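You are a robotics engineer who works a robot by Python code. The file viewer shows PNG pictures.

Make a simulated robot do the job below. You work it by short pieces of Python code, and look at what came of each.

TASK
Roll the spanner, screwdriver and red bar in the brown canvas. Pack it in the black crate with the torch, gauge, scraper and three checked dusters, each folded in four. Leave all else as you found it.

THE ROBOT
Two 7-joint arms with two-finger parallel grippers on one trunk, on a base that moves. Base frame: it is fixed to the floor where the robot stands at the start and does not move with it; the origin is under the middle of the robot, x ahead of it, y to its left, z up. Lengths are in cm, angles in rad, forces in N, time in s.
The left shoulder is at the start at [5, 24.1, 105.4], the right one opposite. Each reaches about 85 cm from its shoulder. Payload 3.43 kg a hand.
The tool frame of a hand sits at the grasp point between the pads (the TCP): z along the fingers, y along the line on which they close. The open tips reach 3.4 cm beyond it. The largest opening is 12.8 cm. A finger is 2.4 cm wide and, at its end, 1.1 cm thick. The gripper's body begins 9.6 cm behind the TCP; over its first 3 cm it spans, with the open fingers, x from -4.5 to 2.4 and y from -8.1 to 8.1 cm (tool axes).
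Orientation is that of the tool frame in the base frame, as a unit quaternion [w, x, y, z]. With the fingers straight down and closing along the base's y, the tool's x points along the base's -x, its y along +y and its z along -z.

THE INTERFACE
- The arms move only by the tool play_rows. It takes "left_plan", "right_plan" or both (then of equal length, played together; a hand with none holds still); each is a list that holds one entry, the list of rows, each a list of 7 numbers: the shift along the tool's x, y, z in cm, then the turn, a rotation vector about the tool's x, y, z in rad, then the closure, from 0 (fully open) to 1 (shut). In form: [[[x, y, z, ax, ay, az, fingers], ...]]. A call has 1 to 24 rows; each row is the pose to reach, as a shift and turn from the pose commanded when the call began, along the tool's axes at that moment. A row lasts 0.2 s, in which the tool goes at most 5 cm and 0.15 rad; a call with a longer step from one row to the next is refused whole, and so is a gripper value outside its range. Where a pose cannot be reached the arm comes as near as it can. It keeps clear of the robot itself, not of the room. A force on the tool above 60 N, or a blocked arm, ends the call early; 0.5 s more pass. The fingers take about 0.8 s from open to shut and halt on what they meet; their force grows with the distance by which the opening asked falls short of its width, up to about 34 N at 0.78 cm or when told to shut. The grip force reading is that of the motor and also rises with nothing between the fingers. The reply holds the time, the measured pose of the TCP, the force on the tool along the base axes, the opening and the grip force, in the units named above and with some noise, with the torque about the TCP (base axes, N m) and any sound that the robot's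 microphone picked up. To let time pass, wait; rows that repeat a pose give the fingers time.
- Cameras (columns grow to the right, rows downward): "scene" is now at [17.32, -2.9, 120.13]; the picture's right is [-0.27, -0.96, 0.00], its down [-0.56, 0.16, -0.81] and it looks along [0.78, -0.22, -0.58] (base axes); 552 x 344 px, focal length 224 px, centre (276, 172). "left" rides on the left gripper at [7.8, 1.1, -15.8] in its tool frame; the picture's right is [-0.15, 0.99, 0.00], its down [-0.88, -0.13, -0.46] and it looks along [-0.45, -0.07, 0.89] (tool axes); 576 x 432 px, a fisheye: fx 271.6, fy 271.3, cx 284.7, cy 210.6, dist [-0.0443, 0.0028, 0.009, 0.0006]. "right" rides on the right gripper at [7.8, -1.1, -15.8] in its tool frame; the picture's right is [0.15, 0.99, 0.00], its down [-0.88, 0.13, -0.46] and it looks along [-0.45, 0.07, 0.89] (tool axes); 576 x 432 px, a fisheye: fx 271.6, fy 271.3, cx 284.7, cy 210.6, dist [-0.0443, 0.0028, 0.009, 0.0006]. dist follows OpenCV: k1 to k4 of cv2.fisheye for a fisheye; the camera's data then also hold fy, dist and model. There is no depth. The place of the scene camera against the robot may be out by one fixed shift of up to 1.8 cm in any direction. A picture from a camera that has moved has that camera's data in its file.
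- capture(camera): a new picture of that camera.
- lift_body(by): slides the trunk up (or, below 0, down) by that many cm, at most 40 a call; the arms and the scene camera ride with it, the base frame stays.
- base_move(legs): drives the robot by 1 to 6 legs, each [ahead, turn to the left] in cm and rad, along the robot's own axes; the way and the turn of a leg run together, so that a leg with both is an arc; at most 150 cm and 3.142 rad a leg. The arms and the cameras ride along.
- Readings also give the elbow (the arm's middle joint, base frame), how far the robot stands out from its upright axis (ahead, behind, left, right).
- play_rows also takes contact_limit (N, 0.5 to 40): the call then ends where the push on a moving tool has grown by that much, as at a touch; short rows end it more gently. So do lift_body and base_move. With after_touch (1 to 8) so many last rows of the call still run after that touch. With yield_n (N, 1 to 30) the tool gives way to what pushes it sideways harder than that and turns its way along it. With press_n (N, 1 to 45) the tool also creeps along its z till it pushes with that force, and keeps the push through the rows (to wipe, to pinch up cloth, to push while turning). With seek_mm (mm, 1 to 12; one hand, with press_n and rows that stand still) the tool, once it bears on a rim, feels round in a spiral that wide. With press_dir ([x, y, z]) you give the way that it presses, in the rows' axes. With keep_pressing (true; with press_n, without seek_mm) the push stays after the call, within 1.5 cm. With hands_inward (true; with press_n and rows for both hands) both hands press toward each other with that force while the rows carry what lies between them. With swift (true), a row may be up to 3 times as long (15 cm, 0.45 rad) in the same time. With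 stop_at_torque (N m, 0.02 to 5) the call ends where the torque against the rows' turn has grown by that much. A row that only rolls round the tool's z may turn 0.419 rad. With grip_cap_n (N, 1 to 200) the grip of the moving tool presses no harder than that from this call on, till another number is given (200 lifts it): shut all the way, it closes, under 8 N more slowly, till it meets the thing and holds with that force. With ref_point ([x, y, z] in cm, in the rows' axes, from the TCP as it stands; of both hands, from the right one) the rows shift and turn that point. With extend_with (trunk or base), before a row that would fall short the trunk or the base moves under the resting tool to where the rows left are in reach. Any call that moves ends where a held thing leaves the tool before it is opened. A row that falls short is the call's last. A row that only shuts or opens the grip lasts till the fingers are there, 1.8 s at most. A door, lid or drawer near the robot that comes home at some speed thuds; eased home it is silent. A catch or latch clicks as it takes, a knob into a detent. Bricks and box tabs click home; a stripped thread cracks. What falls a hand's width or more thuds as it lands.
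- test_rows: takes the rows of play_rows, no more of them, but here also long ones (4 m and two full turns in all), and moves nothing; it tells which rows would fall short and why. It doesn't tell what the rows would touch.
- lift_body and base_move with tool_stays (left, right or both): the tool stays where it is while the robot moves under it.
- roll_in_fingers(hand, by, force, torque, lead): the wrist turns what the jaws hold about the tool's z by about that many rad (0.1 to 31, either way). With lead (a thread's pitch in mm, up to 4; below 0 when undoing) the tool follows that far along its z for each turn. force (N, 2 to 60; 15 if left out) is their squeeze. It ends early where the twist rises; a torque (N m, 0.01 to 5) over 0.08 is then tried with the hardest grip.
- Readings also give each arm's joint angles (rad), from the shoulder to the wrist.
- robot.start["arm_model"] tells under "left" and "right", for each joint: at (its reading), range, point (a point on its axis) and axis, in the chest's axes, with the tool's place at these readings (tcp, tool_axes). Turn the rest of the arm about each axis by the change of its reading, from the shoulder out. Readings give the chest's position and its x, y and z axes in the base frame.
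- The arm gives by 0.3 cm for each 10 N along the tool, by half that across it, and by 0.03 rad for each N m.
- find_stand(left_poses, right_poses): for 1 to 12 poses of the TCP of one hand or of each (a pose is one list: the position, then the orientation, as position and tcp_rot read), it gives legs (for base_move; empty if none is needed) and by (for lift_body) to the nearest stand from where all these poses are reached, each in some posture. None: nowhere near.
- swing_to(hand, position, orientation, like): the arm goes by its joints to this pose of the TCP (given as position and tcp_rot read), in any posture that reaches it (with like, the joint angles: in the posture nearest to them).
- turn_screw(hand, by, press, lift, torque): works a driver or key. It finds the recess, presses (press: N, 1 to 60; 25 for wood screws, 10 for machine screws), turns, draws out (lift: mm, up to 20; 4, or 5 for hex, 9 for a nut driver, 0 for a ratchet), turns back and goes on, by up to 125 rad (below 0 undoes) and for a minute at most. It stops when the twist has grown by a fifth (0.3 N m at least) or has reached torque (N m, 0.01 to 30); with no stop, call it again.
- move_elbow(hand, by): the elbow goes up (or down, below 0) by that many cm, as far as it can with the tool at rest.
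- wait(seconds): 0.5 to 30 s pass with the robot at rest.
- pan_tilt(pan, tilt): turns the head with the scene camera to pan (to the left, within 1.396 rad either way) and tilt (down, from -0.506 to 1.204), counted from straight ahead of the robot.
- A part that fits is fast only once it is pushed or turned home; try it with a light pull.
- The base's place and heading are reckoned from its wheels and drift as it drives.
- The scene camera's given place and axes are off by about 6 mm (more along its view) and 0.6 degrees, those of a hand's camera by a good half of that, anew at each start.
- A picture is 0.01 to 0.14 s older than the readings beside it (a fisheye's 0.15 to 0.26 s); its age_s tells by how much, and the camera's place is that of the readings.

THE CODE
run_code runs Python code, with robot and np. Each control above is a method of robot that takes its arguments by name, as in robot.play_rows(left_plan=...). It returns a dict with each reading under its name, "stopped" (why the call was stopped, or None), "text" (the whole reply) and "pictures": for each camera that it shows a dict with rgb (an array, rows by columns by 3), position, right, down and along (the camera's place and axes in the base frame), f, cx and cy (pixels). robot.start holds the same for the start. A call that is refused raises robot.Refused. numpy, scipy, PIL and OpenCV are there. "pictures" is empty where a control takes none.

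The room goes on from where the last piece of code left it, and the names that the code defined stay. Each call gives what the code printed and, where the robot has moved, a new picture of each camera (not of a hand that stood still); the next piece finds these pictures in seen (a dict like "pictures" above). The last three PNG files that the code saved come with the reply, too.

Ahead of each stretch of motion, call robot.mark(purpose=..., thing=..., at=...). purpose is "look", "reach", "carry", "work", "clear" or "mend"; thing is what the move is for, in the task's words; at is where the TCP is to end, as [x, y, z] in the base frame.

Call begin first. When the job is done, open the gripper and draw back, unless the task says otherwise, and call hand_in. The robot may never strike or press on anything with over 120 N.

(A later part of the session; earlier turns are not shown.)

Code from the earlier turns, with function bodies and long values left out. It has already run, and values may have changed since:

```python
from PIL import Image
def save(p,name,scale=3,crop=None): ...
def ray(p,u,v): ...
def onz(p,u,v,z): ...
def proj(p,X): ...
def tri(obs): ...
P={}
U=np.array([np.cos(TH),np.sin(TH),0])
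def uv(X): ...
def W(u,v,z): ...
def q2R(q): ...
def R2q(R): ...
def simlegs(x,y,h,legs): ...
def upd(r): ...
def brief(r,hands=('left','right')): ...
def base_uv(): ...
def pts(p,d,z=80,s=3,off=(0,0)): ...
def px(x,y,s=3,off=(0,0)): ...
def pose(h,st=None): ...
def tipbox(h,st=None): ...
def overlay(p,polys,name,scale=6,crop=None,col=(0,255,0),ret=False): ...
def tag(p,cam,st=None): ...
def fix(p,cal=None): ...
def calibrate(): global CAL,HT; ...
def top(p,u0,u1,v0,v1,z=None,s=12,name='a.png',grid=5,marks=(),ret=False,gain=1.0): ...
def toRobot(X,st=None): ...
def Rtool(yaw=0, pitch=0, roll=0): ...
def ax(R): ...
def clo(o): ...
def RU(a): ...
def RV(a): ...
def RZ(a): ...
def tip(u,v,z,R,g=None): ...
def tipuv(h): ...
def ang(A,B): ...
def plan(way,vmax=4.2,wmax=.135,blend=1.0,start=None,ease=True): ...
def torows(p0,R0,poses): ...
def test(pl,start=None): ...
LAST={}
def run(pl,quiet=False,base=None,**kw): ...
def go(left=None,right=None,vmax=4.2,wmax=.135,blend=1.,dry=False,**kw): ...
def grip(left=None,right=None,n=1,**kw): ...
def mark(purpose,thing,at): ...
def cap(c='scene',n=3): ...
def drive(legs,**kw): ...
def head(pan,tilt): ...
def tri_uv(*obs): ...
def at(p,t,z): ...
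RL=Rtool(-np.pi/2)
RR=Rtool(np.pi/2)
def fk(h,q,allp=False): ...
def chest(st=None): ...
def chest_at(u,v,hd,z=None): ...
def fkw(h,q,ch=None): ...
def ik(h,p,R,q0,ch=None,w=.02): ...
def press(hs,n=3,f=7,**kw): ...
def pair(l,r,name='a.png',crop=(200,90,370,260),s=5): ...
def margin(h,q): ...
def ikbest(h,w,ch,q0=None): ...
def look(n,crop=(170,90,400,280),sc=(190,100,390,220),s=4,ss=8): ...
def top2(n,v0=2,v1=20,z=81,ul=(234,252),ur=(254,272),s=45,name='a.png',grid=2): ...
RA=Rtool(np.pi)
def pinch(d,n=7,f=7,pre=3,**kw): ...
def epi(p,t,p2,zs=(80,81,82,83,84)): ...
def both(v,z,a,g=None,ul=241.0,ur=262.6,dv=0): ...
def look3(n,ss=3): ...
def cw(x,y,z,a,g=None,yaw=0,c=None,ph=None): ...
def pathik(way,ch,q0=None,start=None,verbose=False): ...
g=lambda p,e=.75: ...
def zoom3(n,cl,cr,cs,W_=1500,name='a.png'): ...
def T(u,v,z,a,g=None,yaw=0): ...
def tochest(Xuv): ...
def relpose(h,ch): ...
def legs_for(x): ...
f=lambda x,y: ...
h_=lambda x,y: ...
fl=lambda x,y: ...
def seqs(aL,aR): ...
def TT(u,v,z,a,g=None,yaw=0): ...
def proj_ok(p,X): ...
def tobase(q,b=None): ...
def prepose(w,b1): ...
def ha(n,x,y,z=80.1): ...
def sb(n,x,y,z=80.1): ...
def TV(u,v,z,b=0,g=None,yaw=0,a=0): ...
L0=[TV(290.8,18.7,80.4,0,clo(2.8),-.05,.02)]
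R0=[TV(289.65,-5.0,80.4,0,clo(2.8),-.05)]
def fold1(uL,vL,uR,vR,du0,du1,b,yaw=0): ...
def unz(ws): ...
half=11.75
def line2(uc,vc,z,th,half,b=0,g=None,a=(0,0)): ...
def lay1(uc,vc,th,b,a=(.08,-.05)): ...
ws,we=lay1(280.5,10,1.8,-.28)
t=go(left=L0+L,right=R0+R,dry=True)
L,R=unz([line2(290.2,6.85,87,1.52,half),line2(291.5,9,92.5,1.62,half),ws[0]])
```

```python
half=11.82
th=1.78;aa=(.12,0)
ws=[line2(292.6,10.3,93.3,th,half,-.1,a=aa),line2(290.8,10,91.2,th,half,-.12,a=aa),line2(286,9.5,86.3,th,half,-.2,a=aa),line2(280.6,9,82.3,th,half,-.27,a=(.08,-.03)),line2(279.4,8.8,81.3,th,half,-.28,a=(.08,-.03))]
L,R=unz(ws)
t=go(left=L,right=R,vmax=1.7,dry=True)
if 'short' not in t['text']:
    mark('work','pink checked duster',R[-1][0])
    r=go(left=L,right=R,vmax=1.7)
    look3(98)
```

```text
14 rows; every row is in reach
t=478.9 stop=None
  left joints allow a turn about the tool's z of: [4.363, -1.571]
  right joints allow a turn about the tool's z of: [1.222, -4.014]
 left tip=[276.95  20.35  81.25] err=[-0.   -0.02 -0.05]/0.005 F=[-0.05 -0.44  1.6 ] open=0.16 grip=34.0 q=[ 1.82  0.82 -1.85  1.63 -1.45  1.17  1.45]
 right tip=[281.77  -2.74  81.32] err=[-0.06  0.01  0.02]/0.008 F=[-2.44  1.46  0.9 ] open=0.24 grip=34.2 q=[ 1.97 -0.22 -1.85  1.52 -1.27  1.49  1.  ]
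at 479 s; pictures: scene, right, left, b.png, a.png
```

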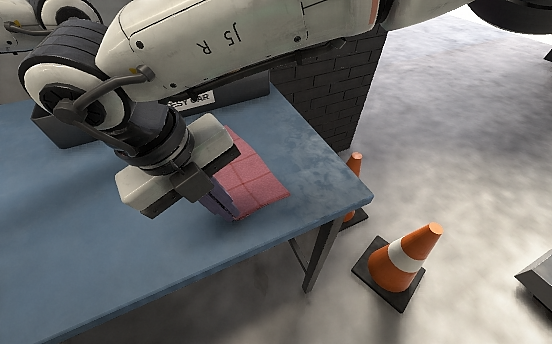

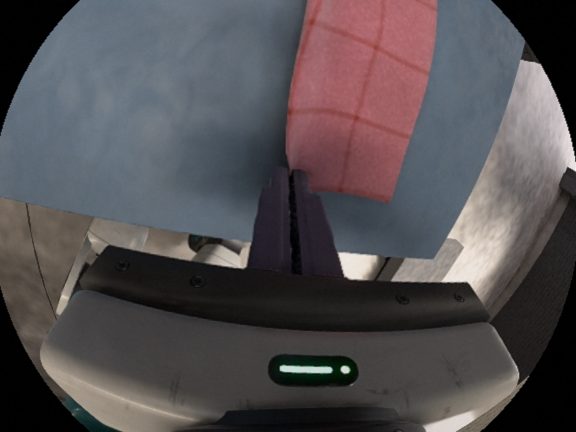

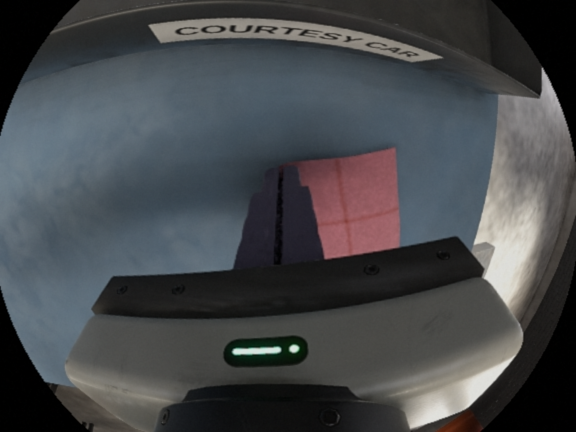

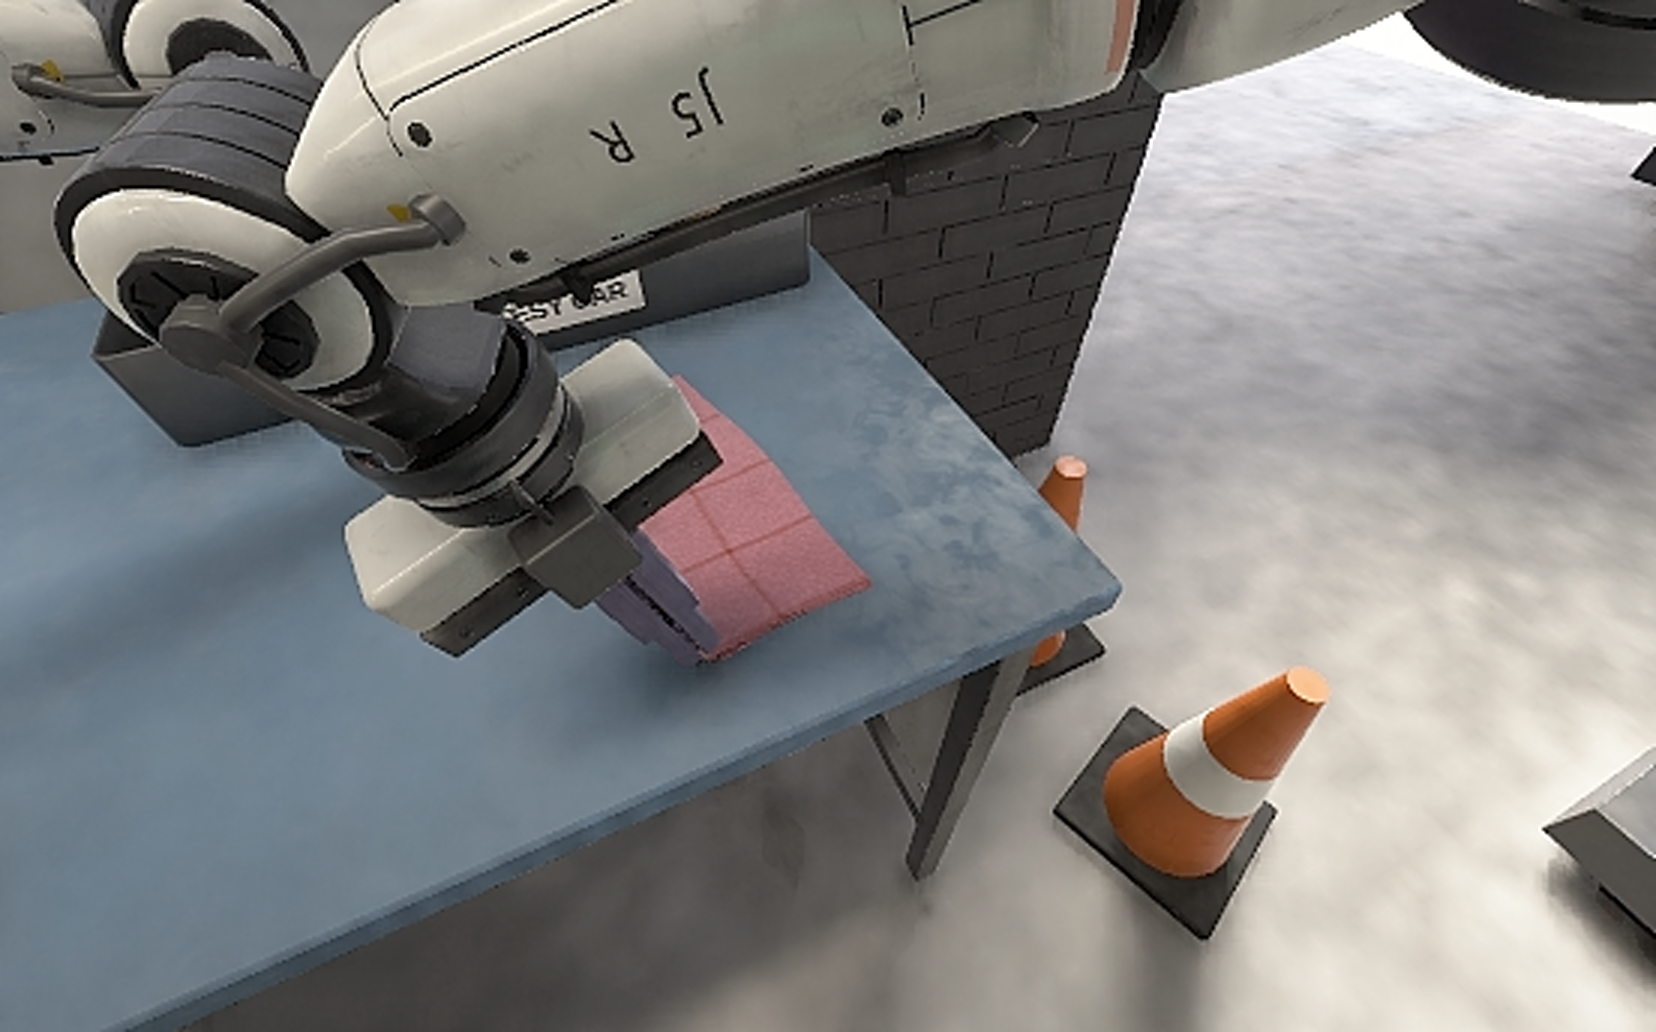

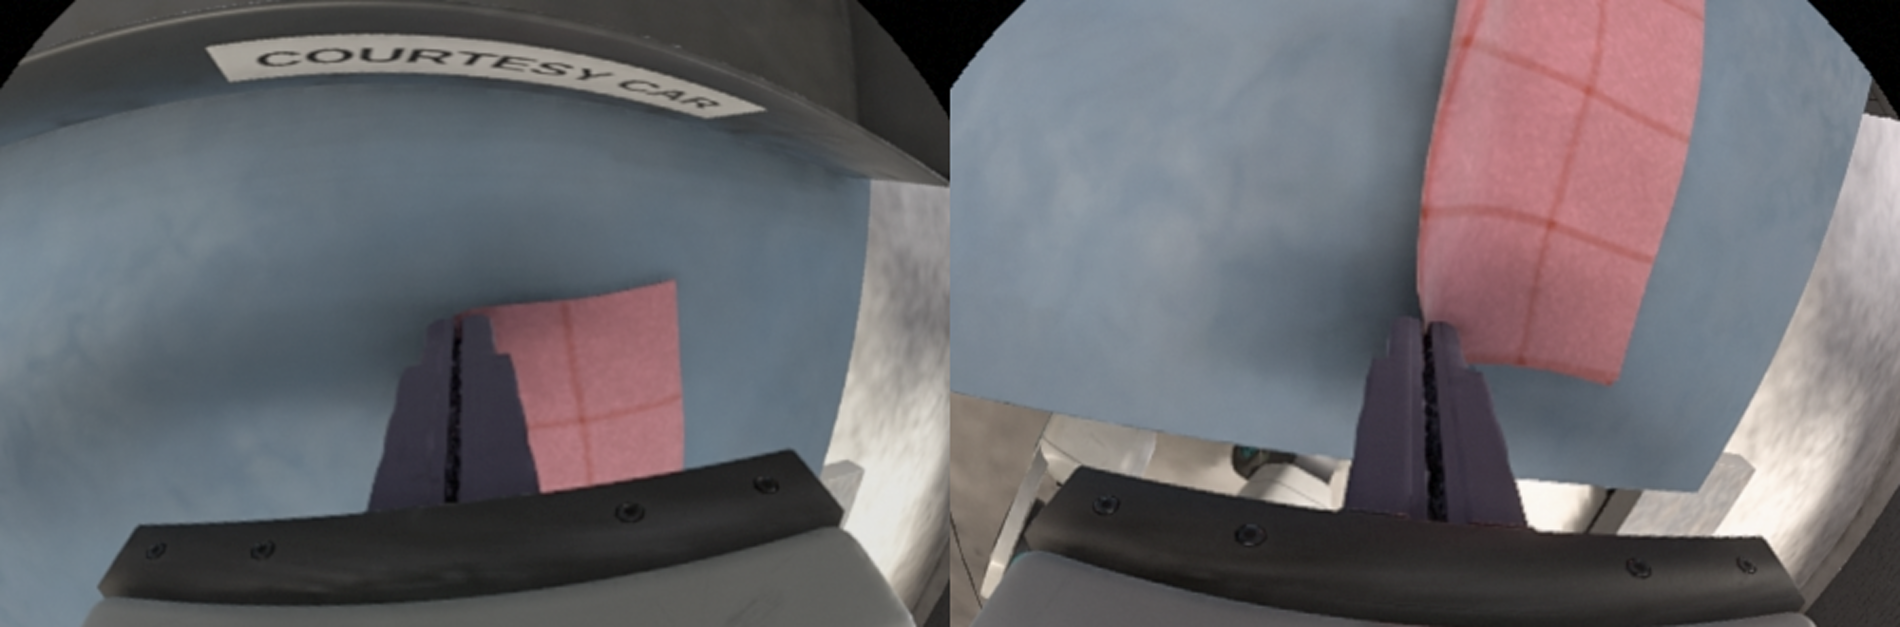

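```python
def line3(uc,vc,z,th,half,s=.12,a=0,g=None,dy=(0,0)):
    "two hands side by side on a fold line of direction th, closing across it, leaning apart by s"
    d=np.array([np.cos(th),np.sin(th)])
    return tip(uc-half*d[0],vc-half*d[1],z,RZ(th)@RU(a)@RV(-s)@RZ(dy[0])@RL,g),tip(uc+half*d[0],vc+half*d[1],z,RZ(th)@RU(a)@RV(s)@RZ(dy[1])@RR,g)
rel=[line2(277.8,8.5,82.2,th,half,-.25,clo(2.8),a=(.08,-.03)),line2(279,9,88,th,half-1,-.1,a=(.05,-.03))]
for s in (.06,.1,.14):
    L,R=unz(rel+[line3(284.8,10,90,.21,4.75,s,dy=(-.4,0))])
    print(s,end=' ');t=go(left=L,right=R,dry=True)
```

```text
0.06 16 rows; every row is in reach
0.1 16 rows; every row is in reach
0.14 16 rows; every row is in reach
at 479 s; pictures: scene
```

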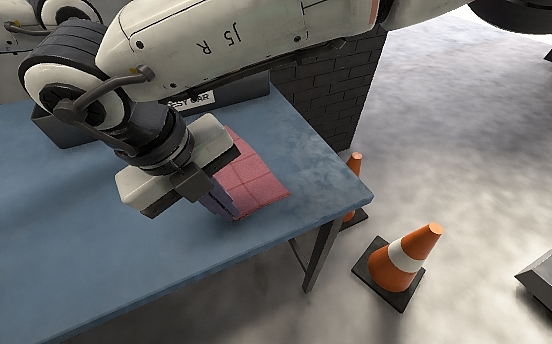

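```python
for hf,s in ((1,0),(3.5,0),(4.75,0),(4.75,.03),(4.0,.1)):
    L,R=unz(rel+[line3(284.8,10,90,.21,hf,s,dy=(-.1,0))])
    print(hf,s,end=' ');t=go(left=L,right=R,dry=True)
```

```text
1 0 16 rows; every row is in reach
3.5 0 16 rows; left hand would fall short: row 11, 12, 13, 14, 15, 16 (row 11: the arm would meet the other arm; short by 0.5 cm and 0.052 rad; another posture of the arm reaches the last pose; with extend_with the robot looks for a place from which the rows are in reach)
4.75 0 16 rows; every row is in reach
4.75 0.03 16 rows; every row is in reach
4.0 0.1 16 rows; every row is in reach
at 479 s; pictures: scene
```

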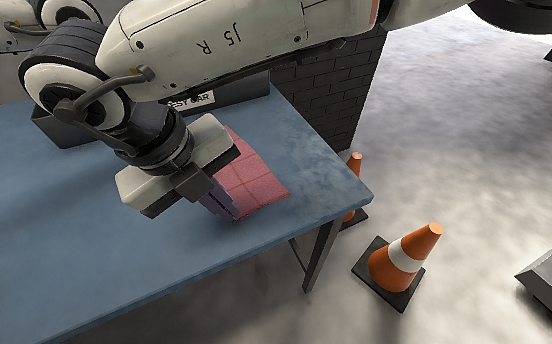

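```python
from scipy.spatial import cKDTree
def boxpts(x0,x1,y0,y1,z0,z1,d=.8):
    xs,ys,zs=[np.linspace(a,b,max(2,int((b-a)/d)+1)) for a,b in((x0,x1),(y0,y1),(z0,z1))]
    return np.array(np.meshgrid(xs,ys,zs)).reshape(3,-1).T
def handpts(op):
    A=[boxpts(-1.2,1.2,op/2,op/2+1.1,-1,3.4),boxpts(-1.2,1.2,-op/2-1.1,-op/2,-1,3.4),boxpts(-1.3,1.3,op/2,op/2+1.9,-9.6,-1),boxpts(-1.3,1.3,-op/2-1.9,-op/2,-9.6,-1),
       boxpts(-2.6,2.6,-6.4,6.4,-16,-9.6),boxpts(-4.5,-2.4,-1.8,1.8,-15.5,-9.6),boxpts(3,10.5,-3,3,-21,-14)]
    c=boxpts(-4,4,-4,4,-21,-16);A.append(c[np.hypot(c[:,0],c[:,1])<=4.01])
    c=boxpts(-6,6,-6,6,-6,6);A.append(c[np.linalg.norm(c,axis=1)<=6.01]+[0,0,-23.6])
    return np.vstack(A)
def gap(L,R,start=None,**kw):
    pl=plan({'left':L,'right':R},start=start,**kw);out=[]
    for a,b in zip(pl['left'],pl['right']):
        A=handpts(12.8*(1-a[2]))@a[1].T+a[0];B=handpts(12.8*(1-b[2]))@b[1].T+b[0]
        out.append(cKDTree(A).query(B)[0].min())
    return np.round(out,1)
rel=[line2(277.8,8.5,82.2,th,half,-.25,clo(2.8),a=(.08,-.03)),line2(279,9,88,th,half,-.1,a=(.05,-.03))]
mid=(TV(275,14,91,-.1,None,1.0),TV(292,4,91,.05,None,-.6))
L,R=unz(rel+[mid,line3(284.8,10,90,.21,6.5,.1,dy=(-.15,0))])
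print(gap(L,R));t=go(left=L,right=R,dry=True)
L2,R2=unz([line3(284.8,10,80.5,.21,4.75,.12)])
print(gap(L+L2,R+R2)[-4:])
```

```text
[5.4 5.6 4.9 4.2 5.1 7.9 8.5 9.1 9.7 8.5 7.2 6.6 7.  6.5 6.4 6.4]
16 rows; every row is in reach
[5.9 4.9 4.  3.7]
at 479 s; pictures: scene
```

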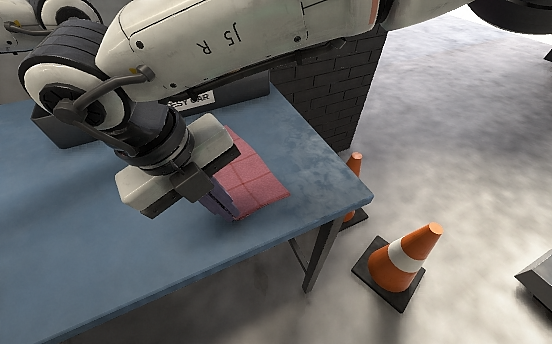

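```python
mark('clear','pink checked duster',R[-1][0])
r=grip(left=clo(2.6),right=clo(2.6))
mark('reach','pink checked duster',R[-1][0])
r=go(left=L,right=R,vmax=3,wmax=.14)
look3(99)
```

```text
t=479.6 stop=None
  left_mean force: [0.11, 0.03, 1.91]
  right_mean force: [-1.79, 1.85, 0.51]
  left joints allow a turn about the tool's z of: [4.363, -1.571]
  right joints allow a turn about the tool's z of: [1.222, -4.014]
 left tip=[276.93  20.34  81.31] err=[-0.01 -0.    0.06]/0.003 F=[0.19 0.07 1.9 ] open=2.56 grip=0.1 q=[ 1.82  0.82 -1.85  1.63 -1.45  1.18  1.45]
 right tip=[281.76  -2.74  81.3 ] err=[-0.03  0.01 -0.02]/0.007 F=[-2.36  0.95  0.5 ] open=2.64 grip=0.0 q=[ 1.97 -0.23 -1.85  1.51 -1.27  1.5   1.  ]
t=483.3 stop=None
  left joints allow a turn about the tool's z of: [6.109, -0.175]
  right joints allow a turn about the tool's z of: [1.396, -4.712]
 left tip=[278.45   8.64  89.97] err=[ 0.03 -0.02 -0.03]/0.005 F=[0.41 0.04 1.3 ] open=2.88 grip=0.1 q=[ 2.31  0.58 -2.17  1.78 -1.    1.25  3.01]
 right tip=[291.14  11.3   90.05] err=[-0.01 -0.06  0.05]/0.002 F=[-2.31 -0.09  1.2 ] open=2.64 grip=0.0 q=[ 1.92 -0.11 -1.86  0.78 -1.    1.58  1.77]
at 483 s; pictures: scene, right, left, b.png, a.png
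```

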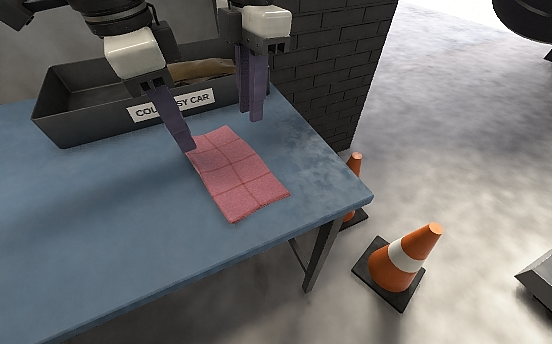

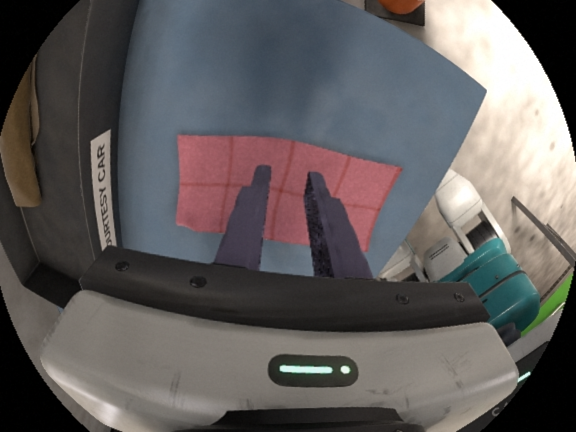

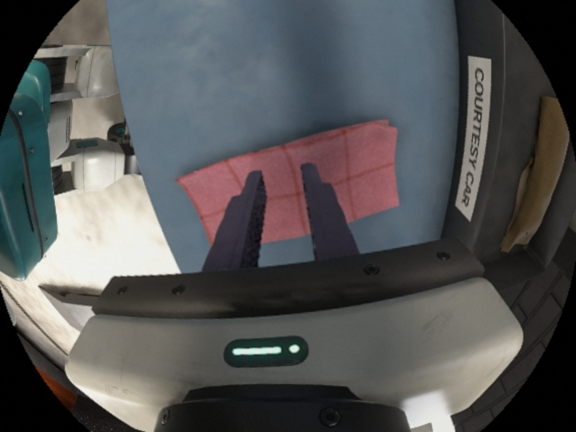

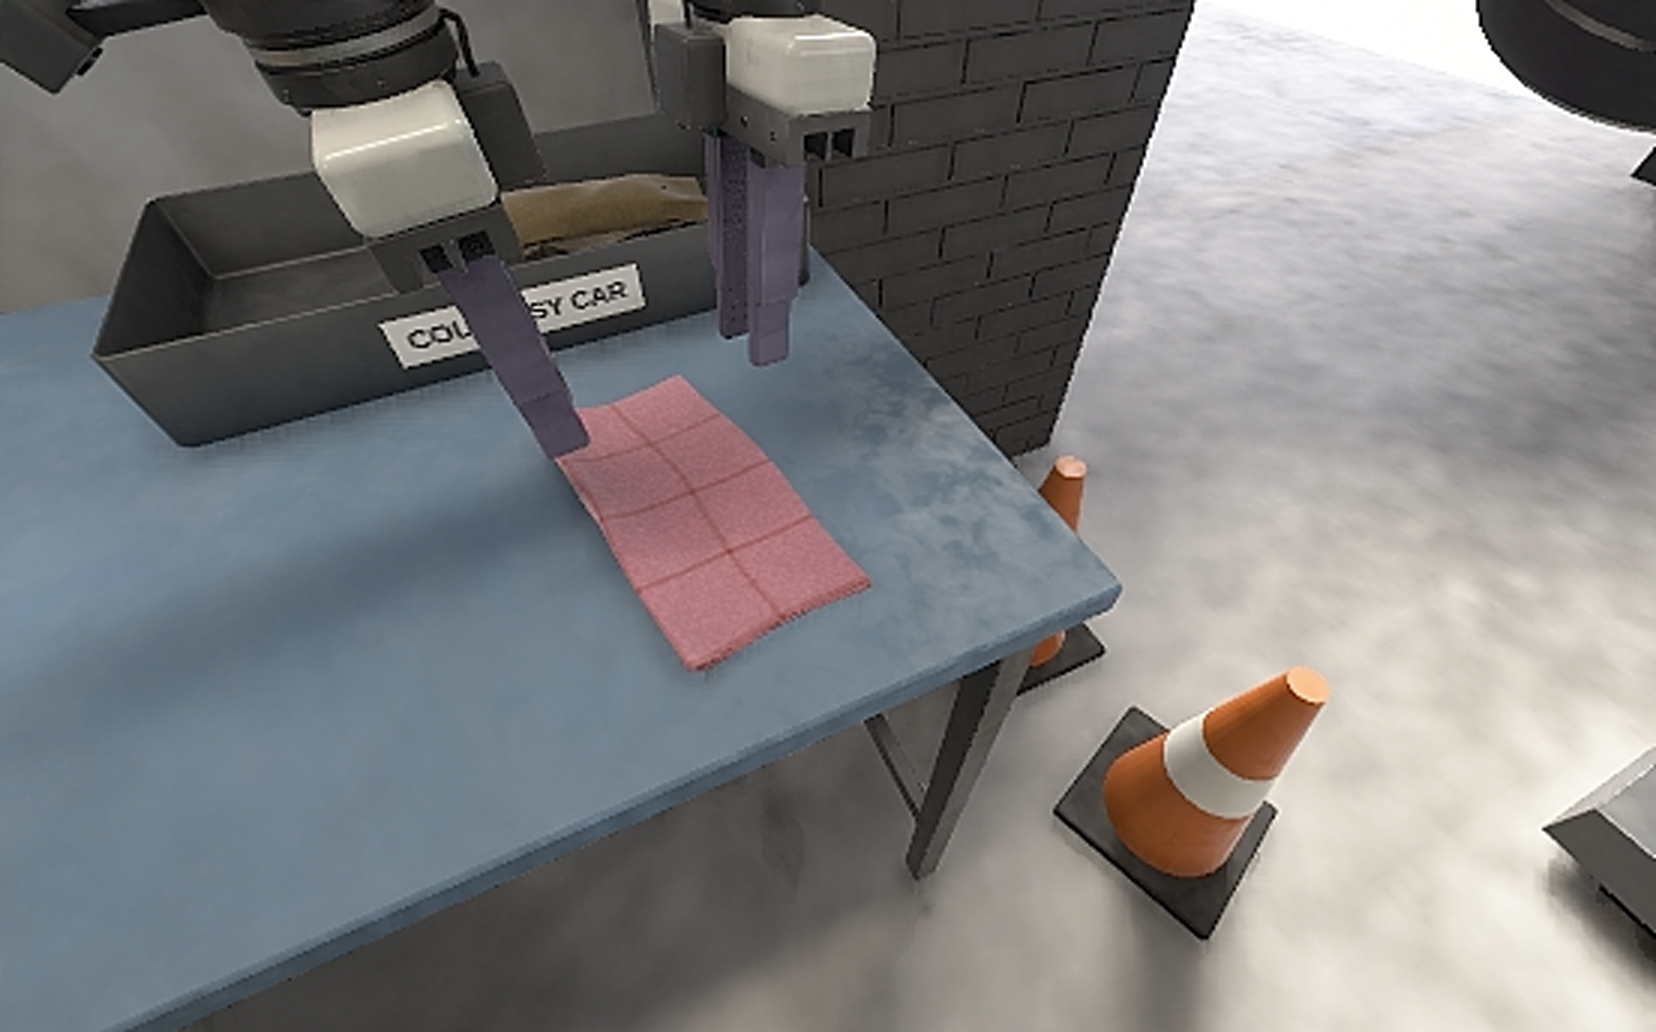

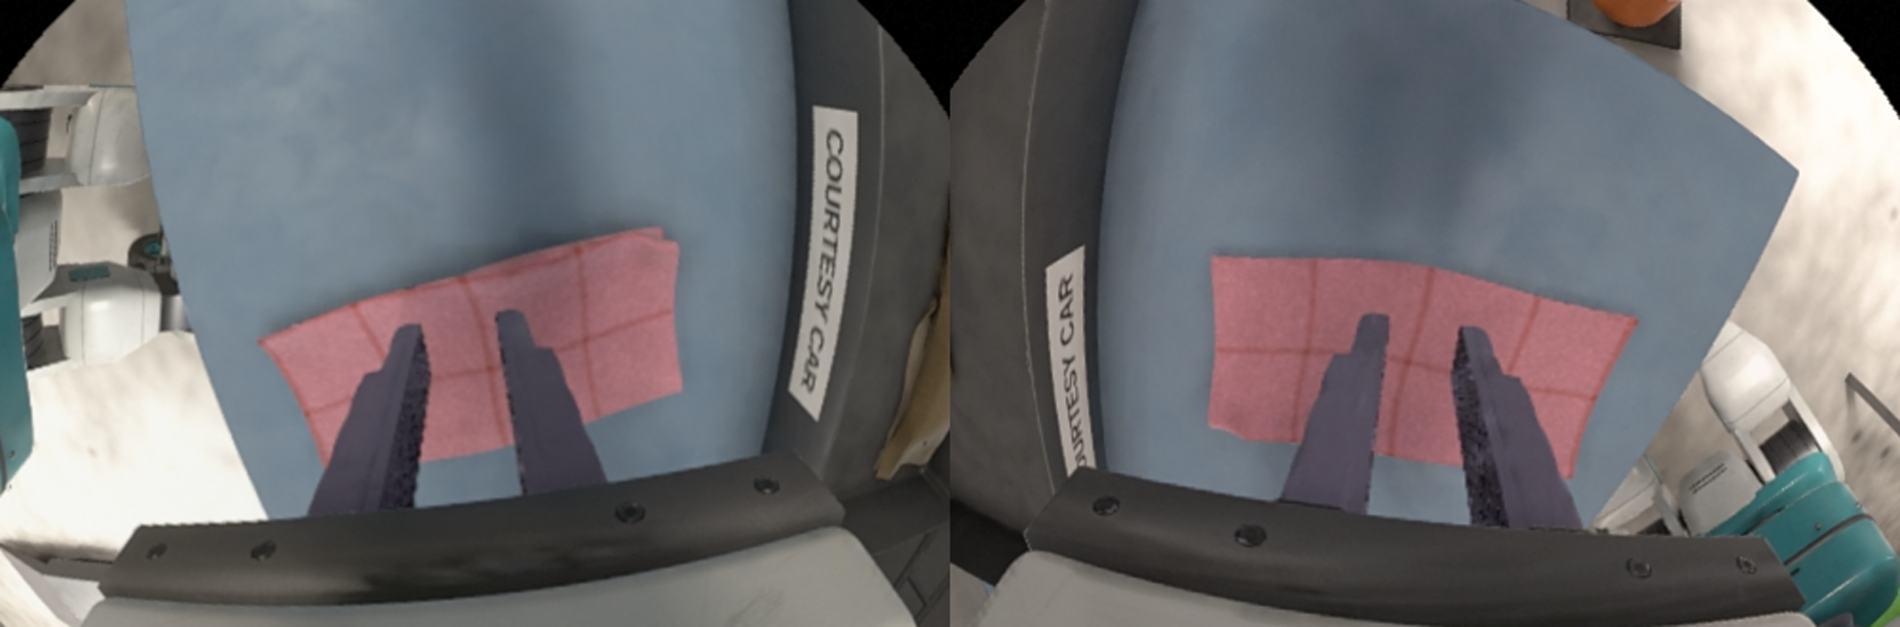

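```python
a=top(P['l99'],272,298,-8,28,s=30,z=80.4,grid=2,ret=True,gain=1.1);b=top(P['r99'],272,298,-8,28,s=30,z=80.4,grid=2,ret=True,gain=1.1)
Image.fromarray(np.hstack([a,b])).save('a.png')
save(g(P['s99'],.8),'b.png',10,(175,115,305,235))
```

```text
at 483 s; pictures: a.png, b.png
```

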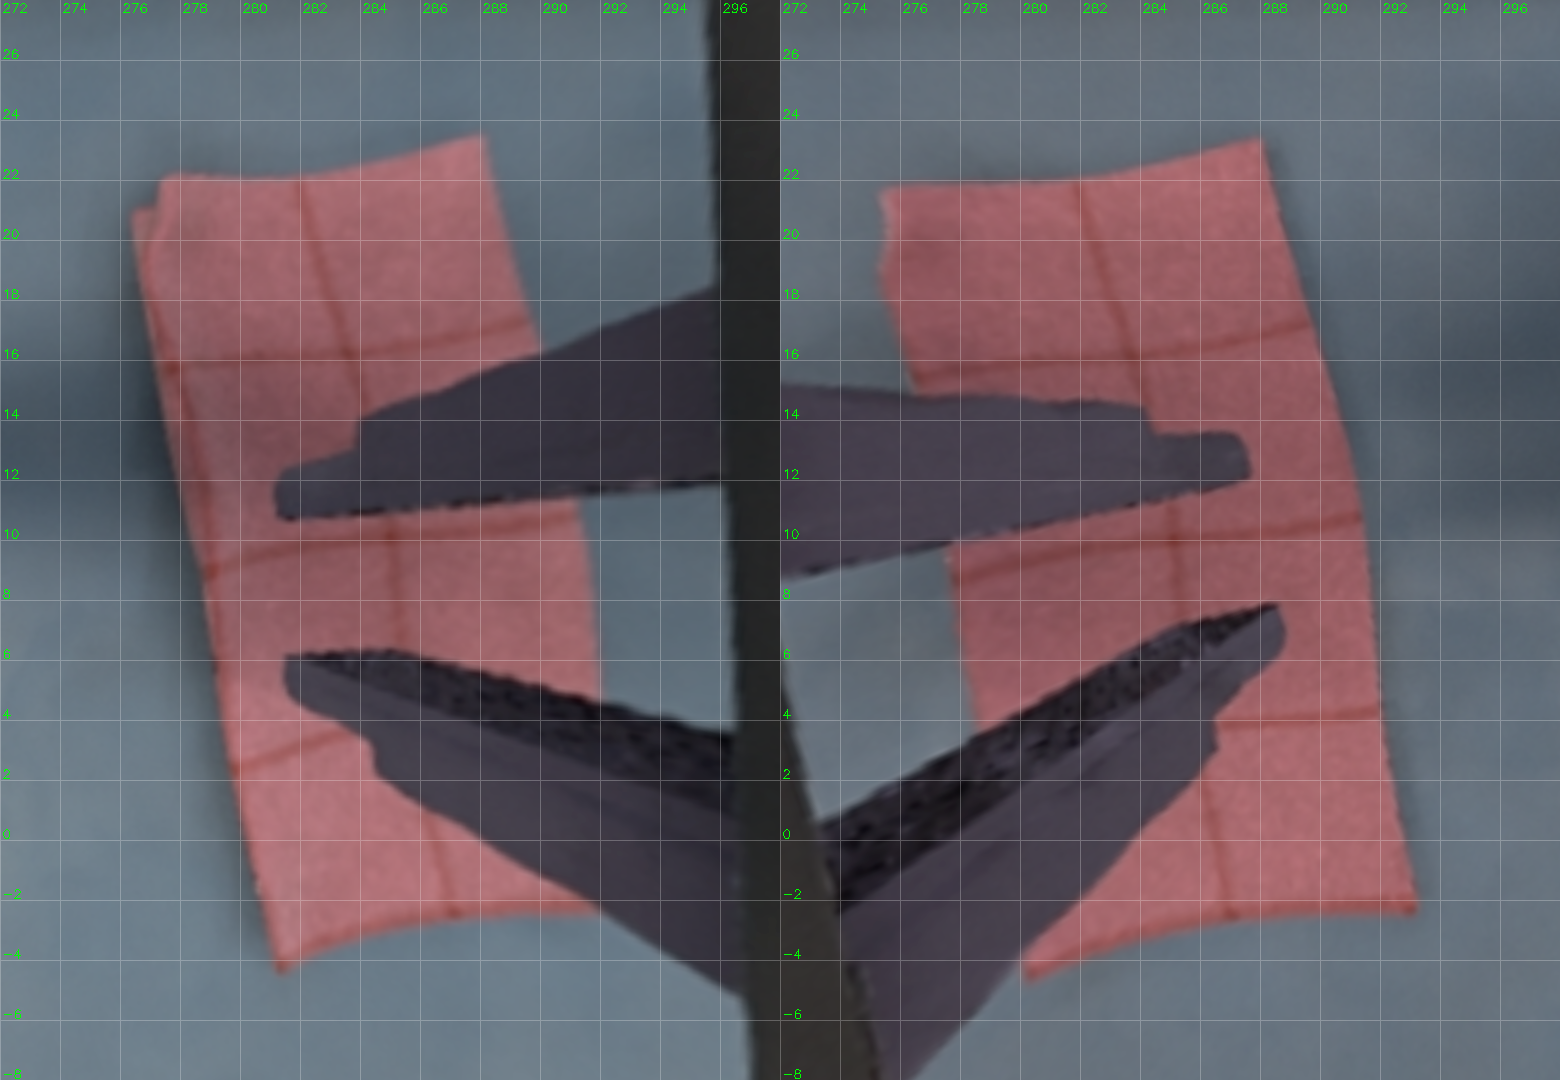

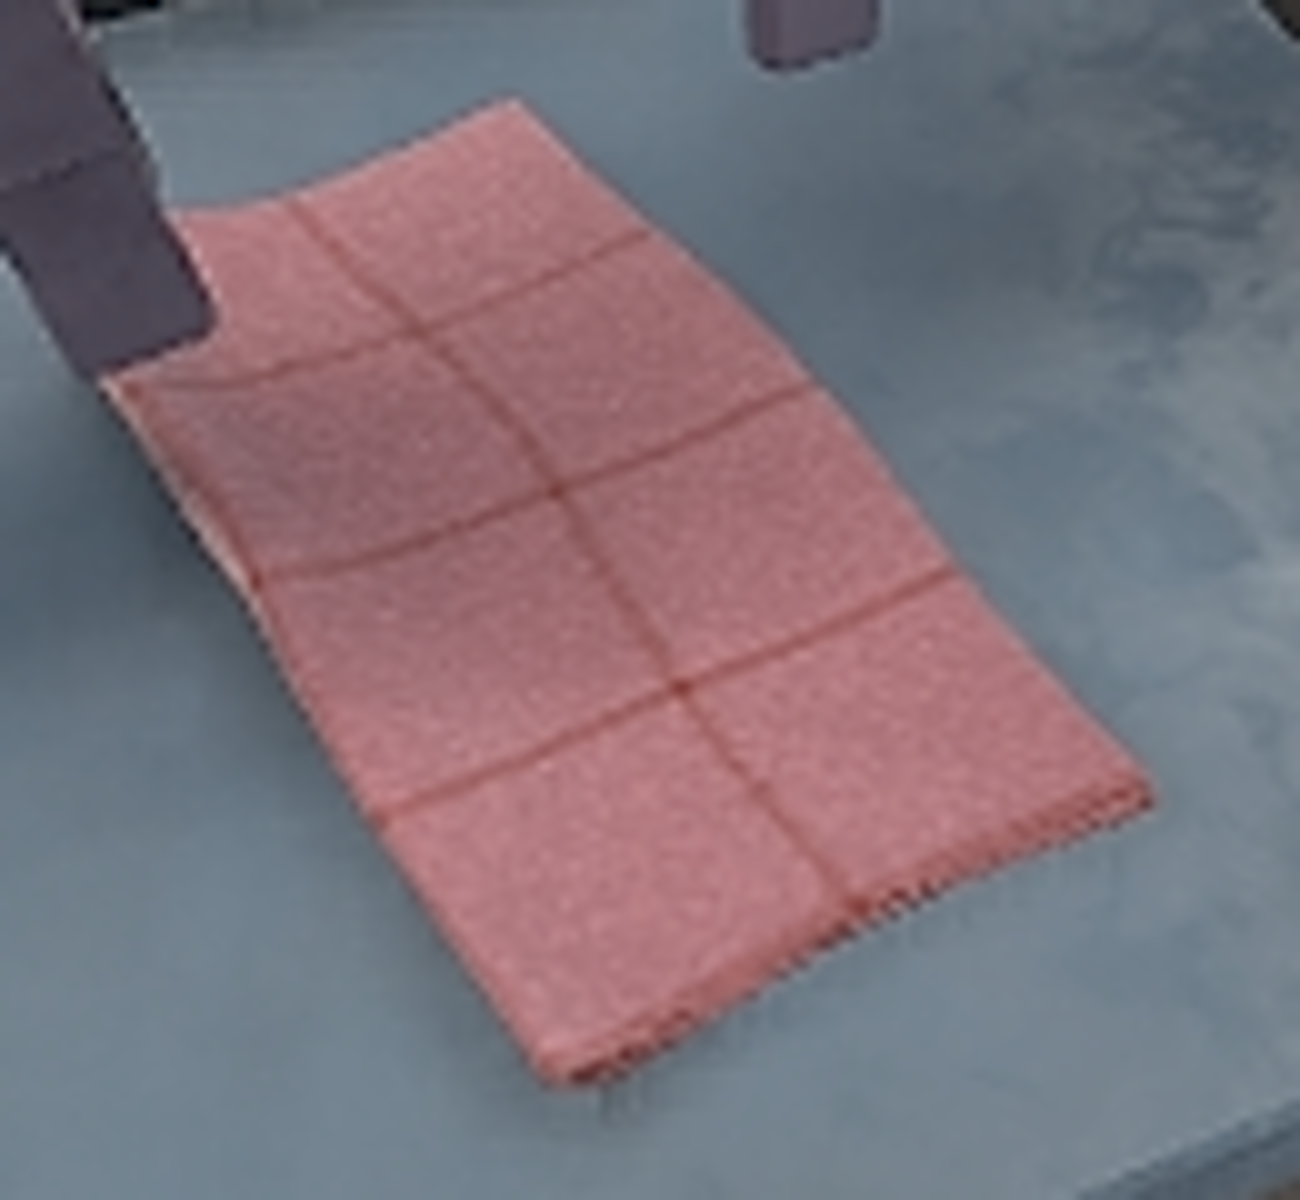

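```python
L,R=unz([line3(284.95,10.0,84,.135,5.0,.11,g=clo(3.0),dy=(-.03,0)),line3(284.95,10.0,80.7,.135,4.8,.11,dy=(-.03,0))])
print(gap(L,R));t=go(left=L,right=R,dry=True)
if 'short' not in t['text']:
    mark('reach','pink checked duster',R[-1][0])
    r=go(left=L,right=R,vmax=2.6)
    mark('work','pink checked duster',R[-1][0])
    r=pinch({'left':U*0,'right':U*0},grip_cap_n=30)
    look3(100)
```

```text
[5.5 4.3 3.7 3.5]
4 rows; every row is in reach
t=485.1 stop=None
  left joints allow a turn about the tool's z of: [6.109, 0.0]
  right joints allow a turn about the tool's z of: [1.222, -4.887]
 left tip=[280.23   9.35  80.72] err=[0.02 0.   0.02]/0.003 F=[ 0.09 -1.14  1.9 ] open=2.88 grip=0.0 q=[ 2.26  0.43 -2.42  1.78 -0.96  0.92  3.01]
 right tip=[289.74  10.68  80.66] err=[ 0.04  0.03 -0.04]/0.003 F=[-1.45  3.41  4.4 ] open=2.92 grip=0.2 q=[ 1.8  -0.07 -1.93  0.94 -1.05  1.38  1.92]
t=489.7 stop=None
  left_mean force: [0.5, -1.61, 6.15]
  right_mean force: [-0.15, 3.51, 6.14]
  left joints allow a turn about the tool's z of: [6.109, 0.0]
  right joints allow a turn about the tool's z of: [1.222, -4.887]
 left tip=[280.32   9.3   80.38] err=[ 0.09 -0.04 -0.34]/0.005 F=[ 0.91 -1.05  7.5 ] open=0.00 grip=26.2 q=[ 2.25  0.43 -2.42  1.78 -0.96  0.91  3.01]
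 right tip=[289.71  10.62  80.31] err=[-0.04 -0.07 -0.35]/0.003 F=[-1.75  2.77  7.2 ] open=0.00 grip=24.5 q=[ 1.8  -0.07 -1.93  0.95 -1.06  1.37  1.93]
at 490 s; pictures: scene, right, left, b.png, a.png
```

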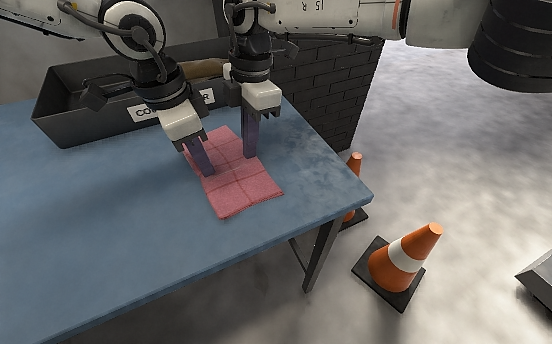

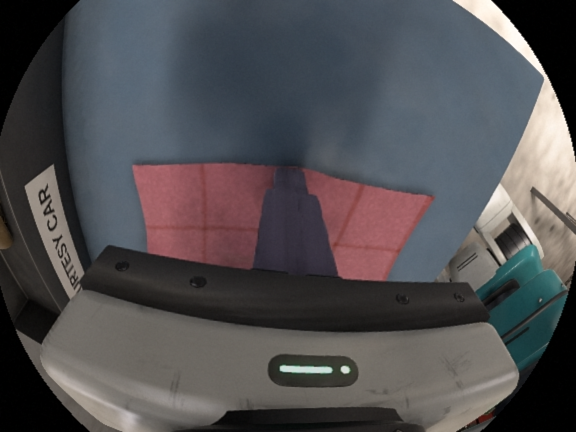

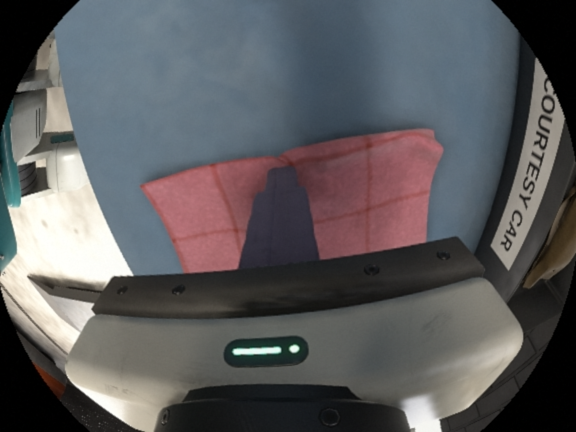

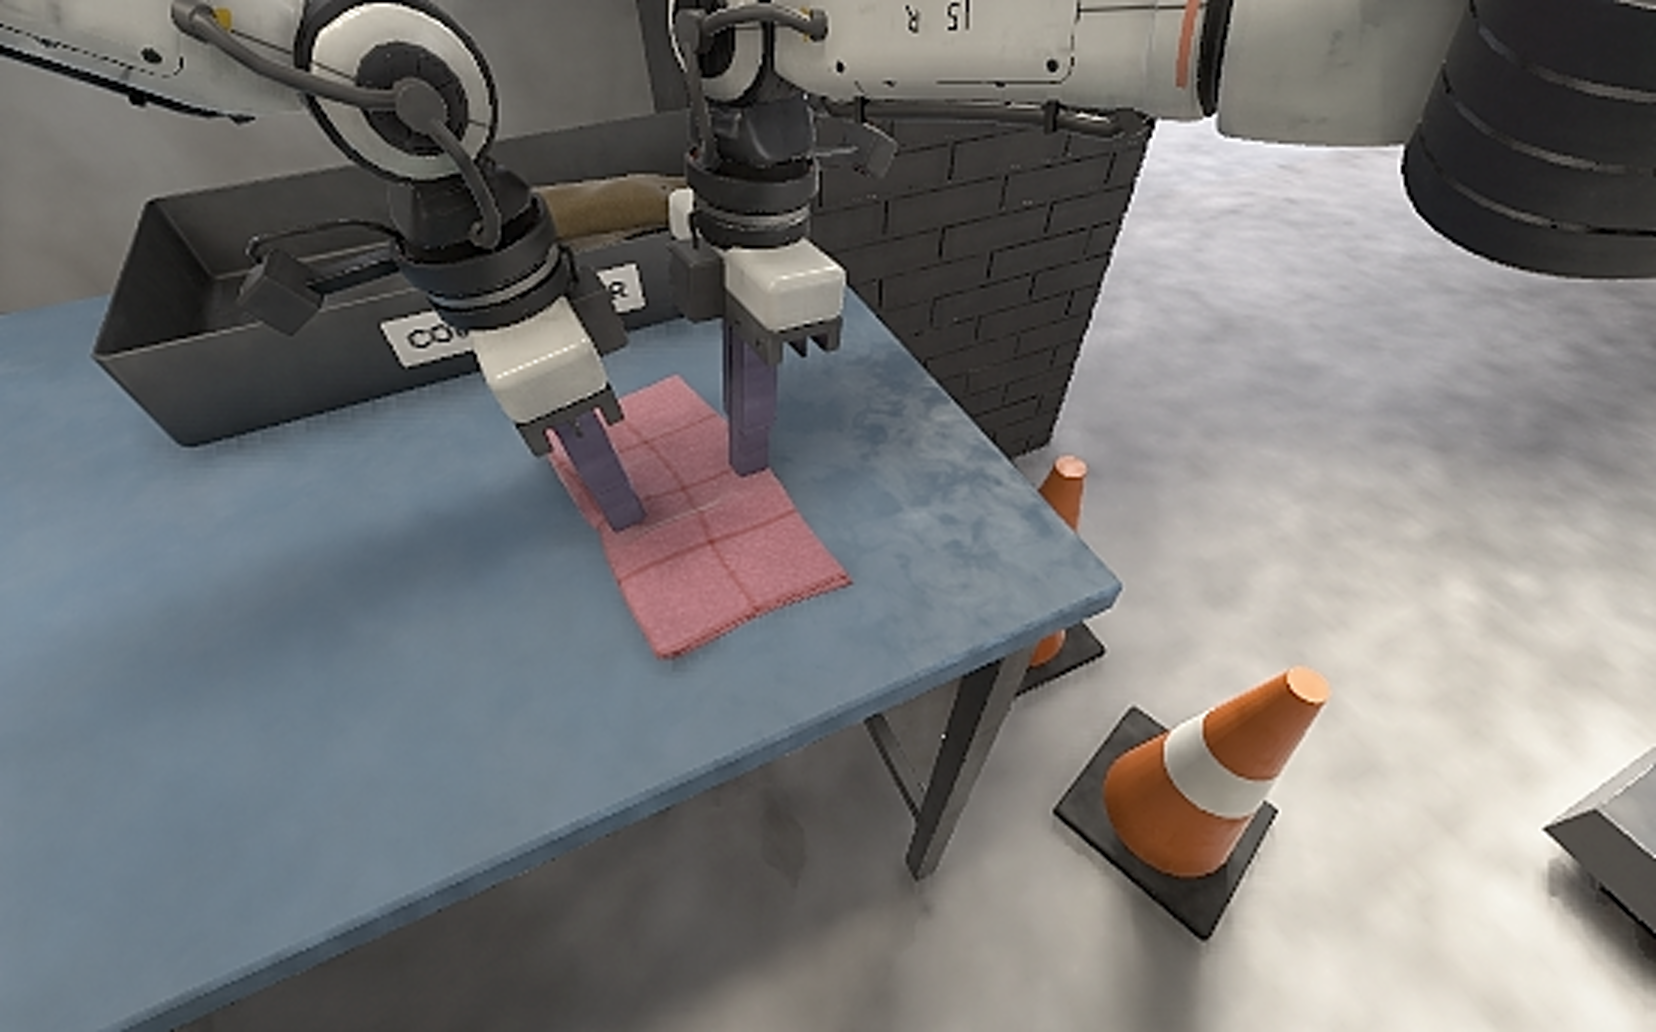

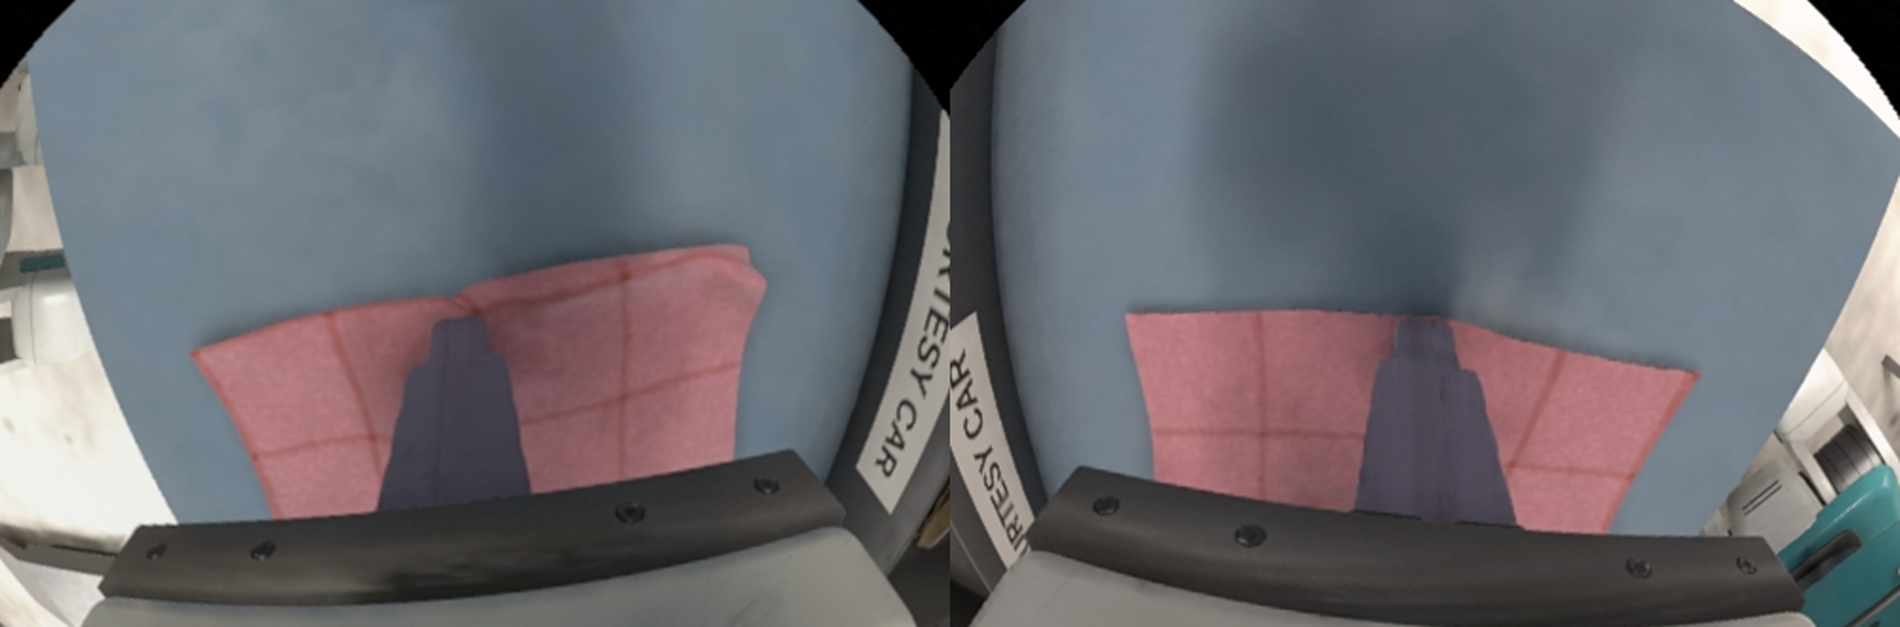

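```python
a=top(P['l100'],272,298,-8,28,s=30,z=80.4,grid=2,ret=True,gain=1.1);b=top(P['r100'],272,298,-8,28,s=30,z=80.4,grid=2,ret=True,gain=1.1)
Image.fromarray(np.hstack([a,b])).save('a.png')
save(g(P['s100'],.8),'b.png',12,(175,115,305,235))
for h in('left','right'):
    p,R=pose(h);print(h,np.round(R[2],3))
print(LAST['r']['text'])
```

```text
left [-0.12 -0.   -0.99]
right [-0.11 -0.   -0.99]
t: 489.7
left_position: [266.4, -86.49, 83.76]
left_tcp_rot: [0.057, 0.12, 0.991, -0.008]
left_ft_force: [0.5, -1.3, 7.5]
left_mean force: [0.5, -1.61, 6.15]
left_wrist_torque: [0.25, -0.03, 0.14]
left_opening: 0.0
left_grasp_force: 26.2
left_joint angles: [2.246, 0.431, -2.419, 1.777, -0.965, 0.911, 3.009]
left_elbow: [237.6, -84.3, 121.8]
right_position: [276.41, -88.62, 83.69]
right_tcp_rot: [-0.007, 0.993, -0.105, -0.054]
right_ft_force: [-0.7, 3.2, 7.2]
right_mean force: [-0.15, 3.51, 6.14]
right_wrist_torque: [-0.71, -0.18, 0.0]
right_opening: 0.0
right_grasp_force: 24.5
right_joint angles: [1.796, -0.073, -1.932, 0.949, -1.059, 1.367, 1.929]
right_elbow: [282.0, -118.8, 111.2]
left joints allow a turn about the tool's z of: [6.109, 0.0]
right joints allow a turn about the tool's z of: [1.222, -4.887]
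trunk travel left (down, up): [-22.2, 17.9]
robot x, y, heading: [243.12, -130.01, 0.789]
stands out: [61.0, 28.0, 43.0, 30.0]
chest position: [243.04, -129.71, 105.03]
chest axes: [[0.705, 0.7092, 0.0008], [-0.7092, 0.705, 0.0002], [-0.0004, -0.0008, 1.0]]
head pan, tilt: [0.0, 0.85]
at 490 s; pictures: a.png, b.png
```

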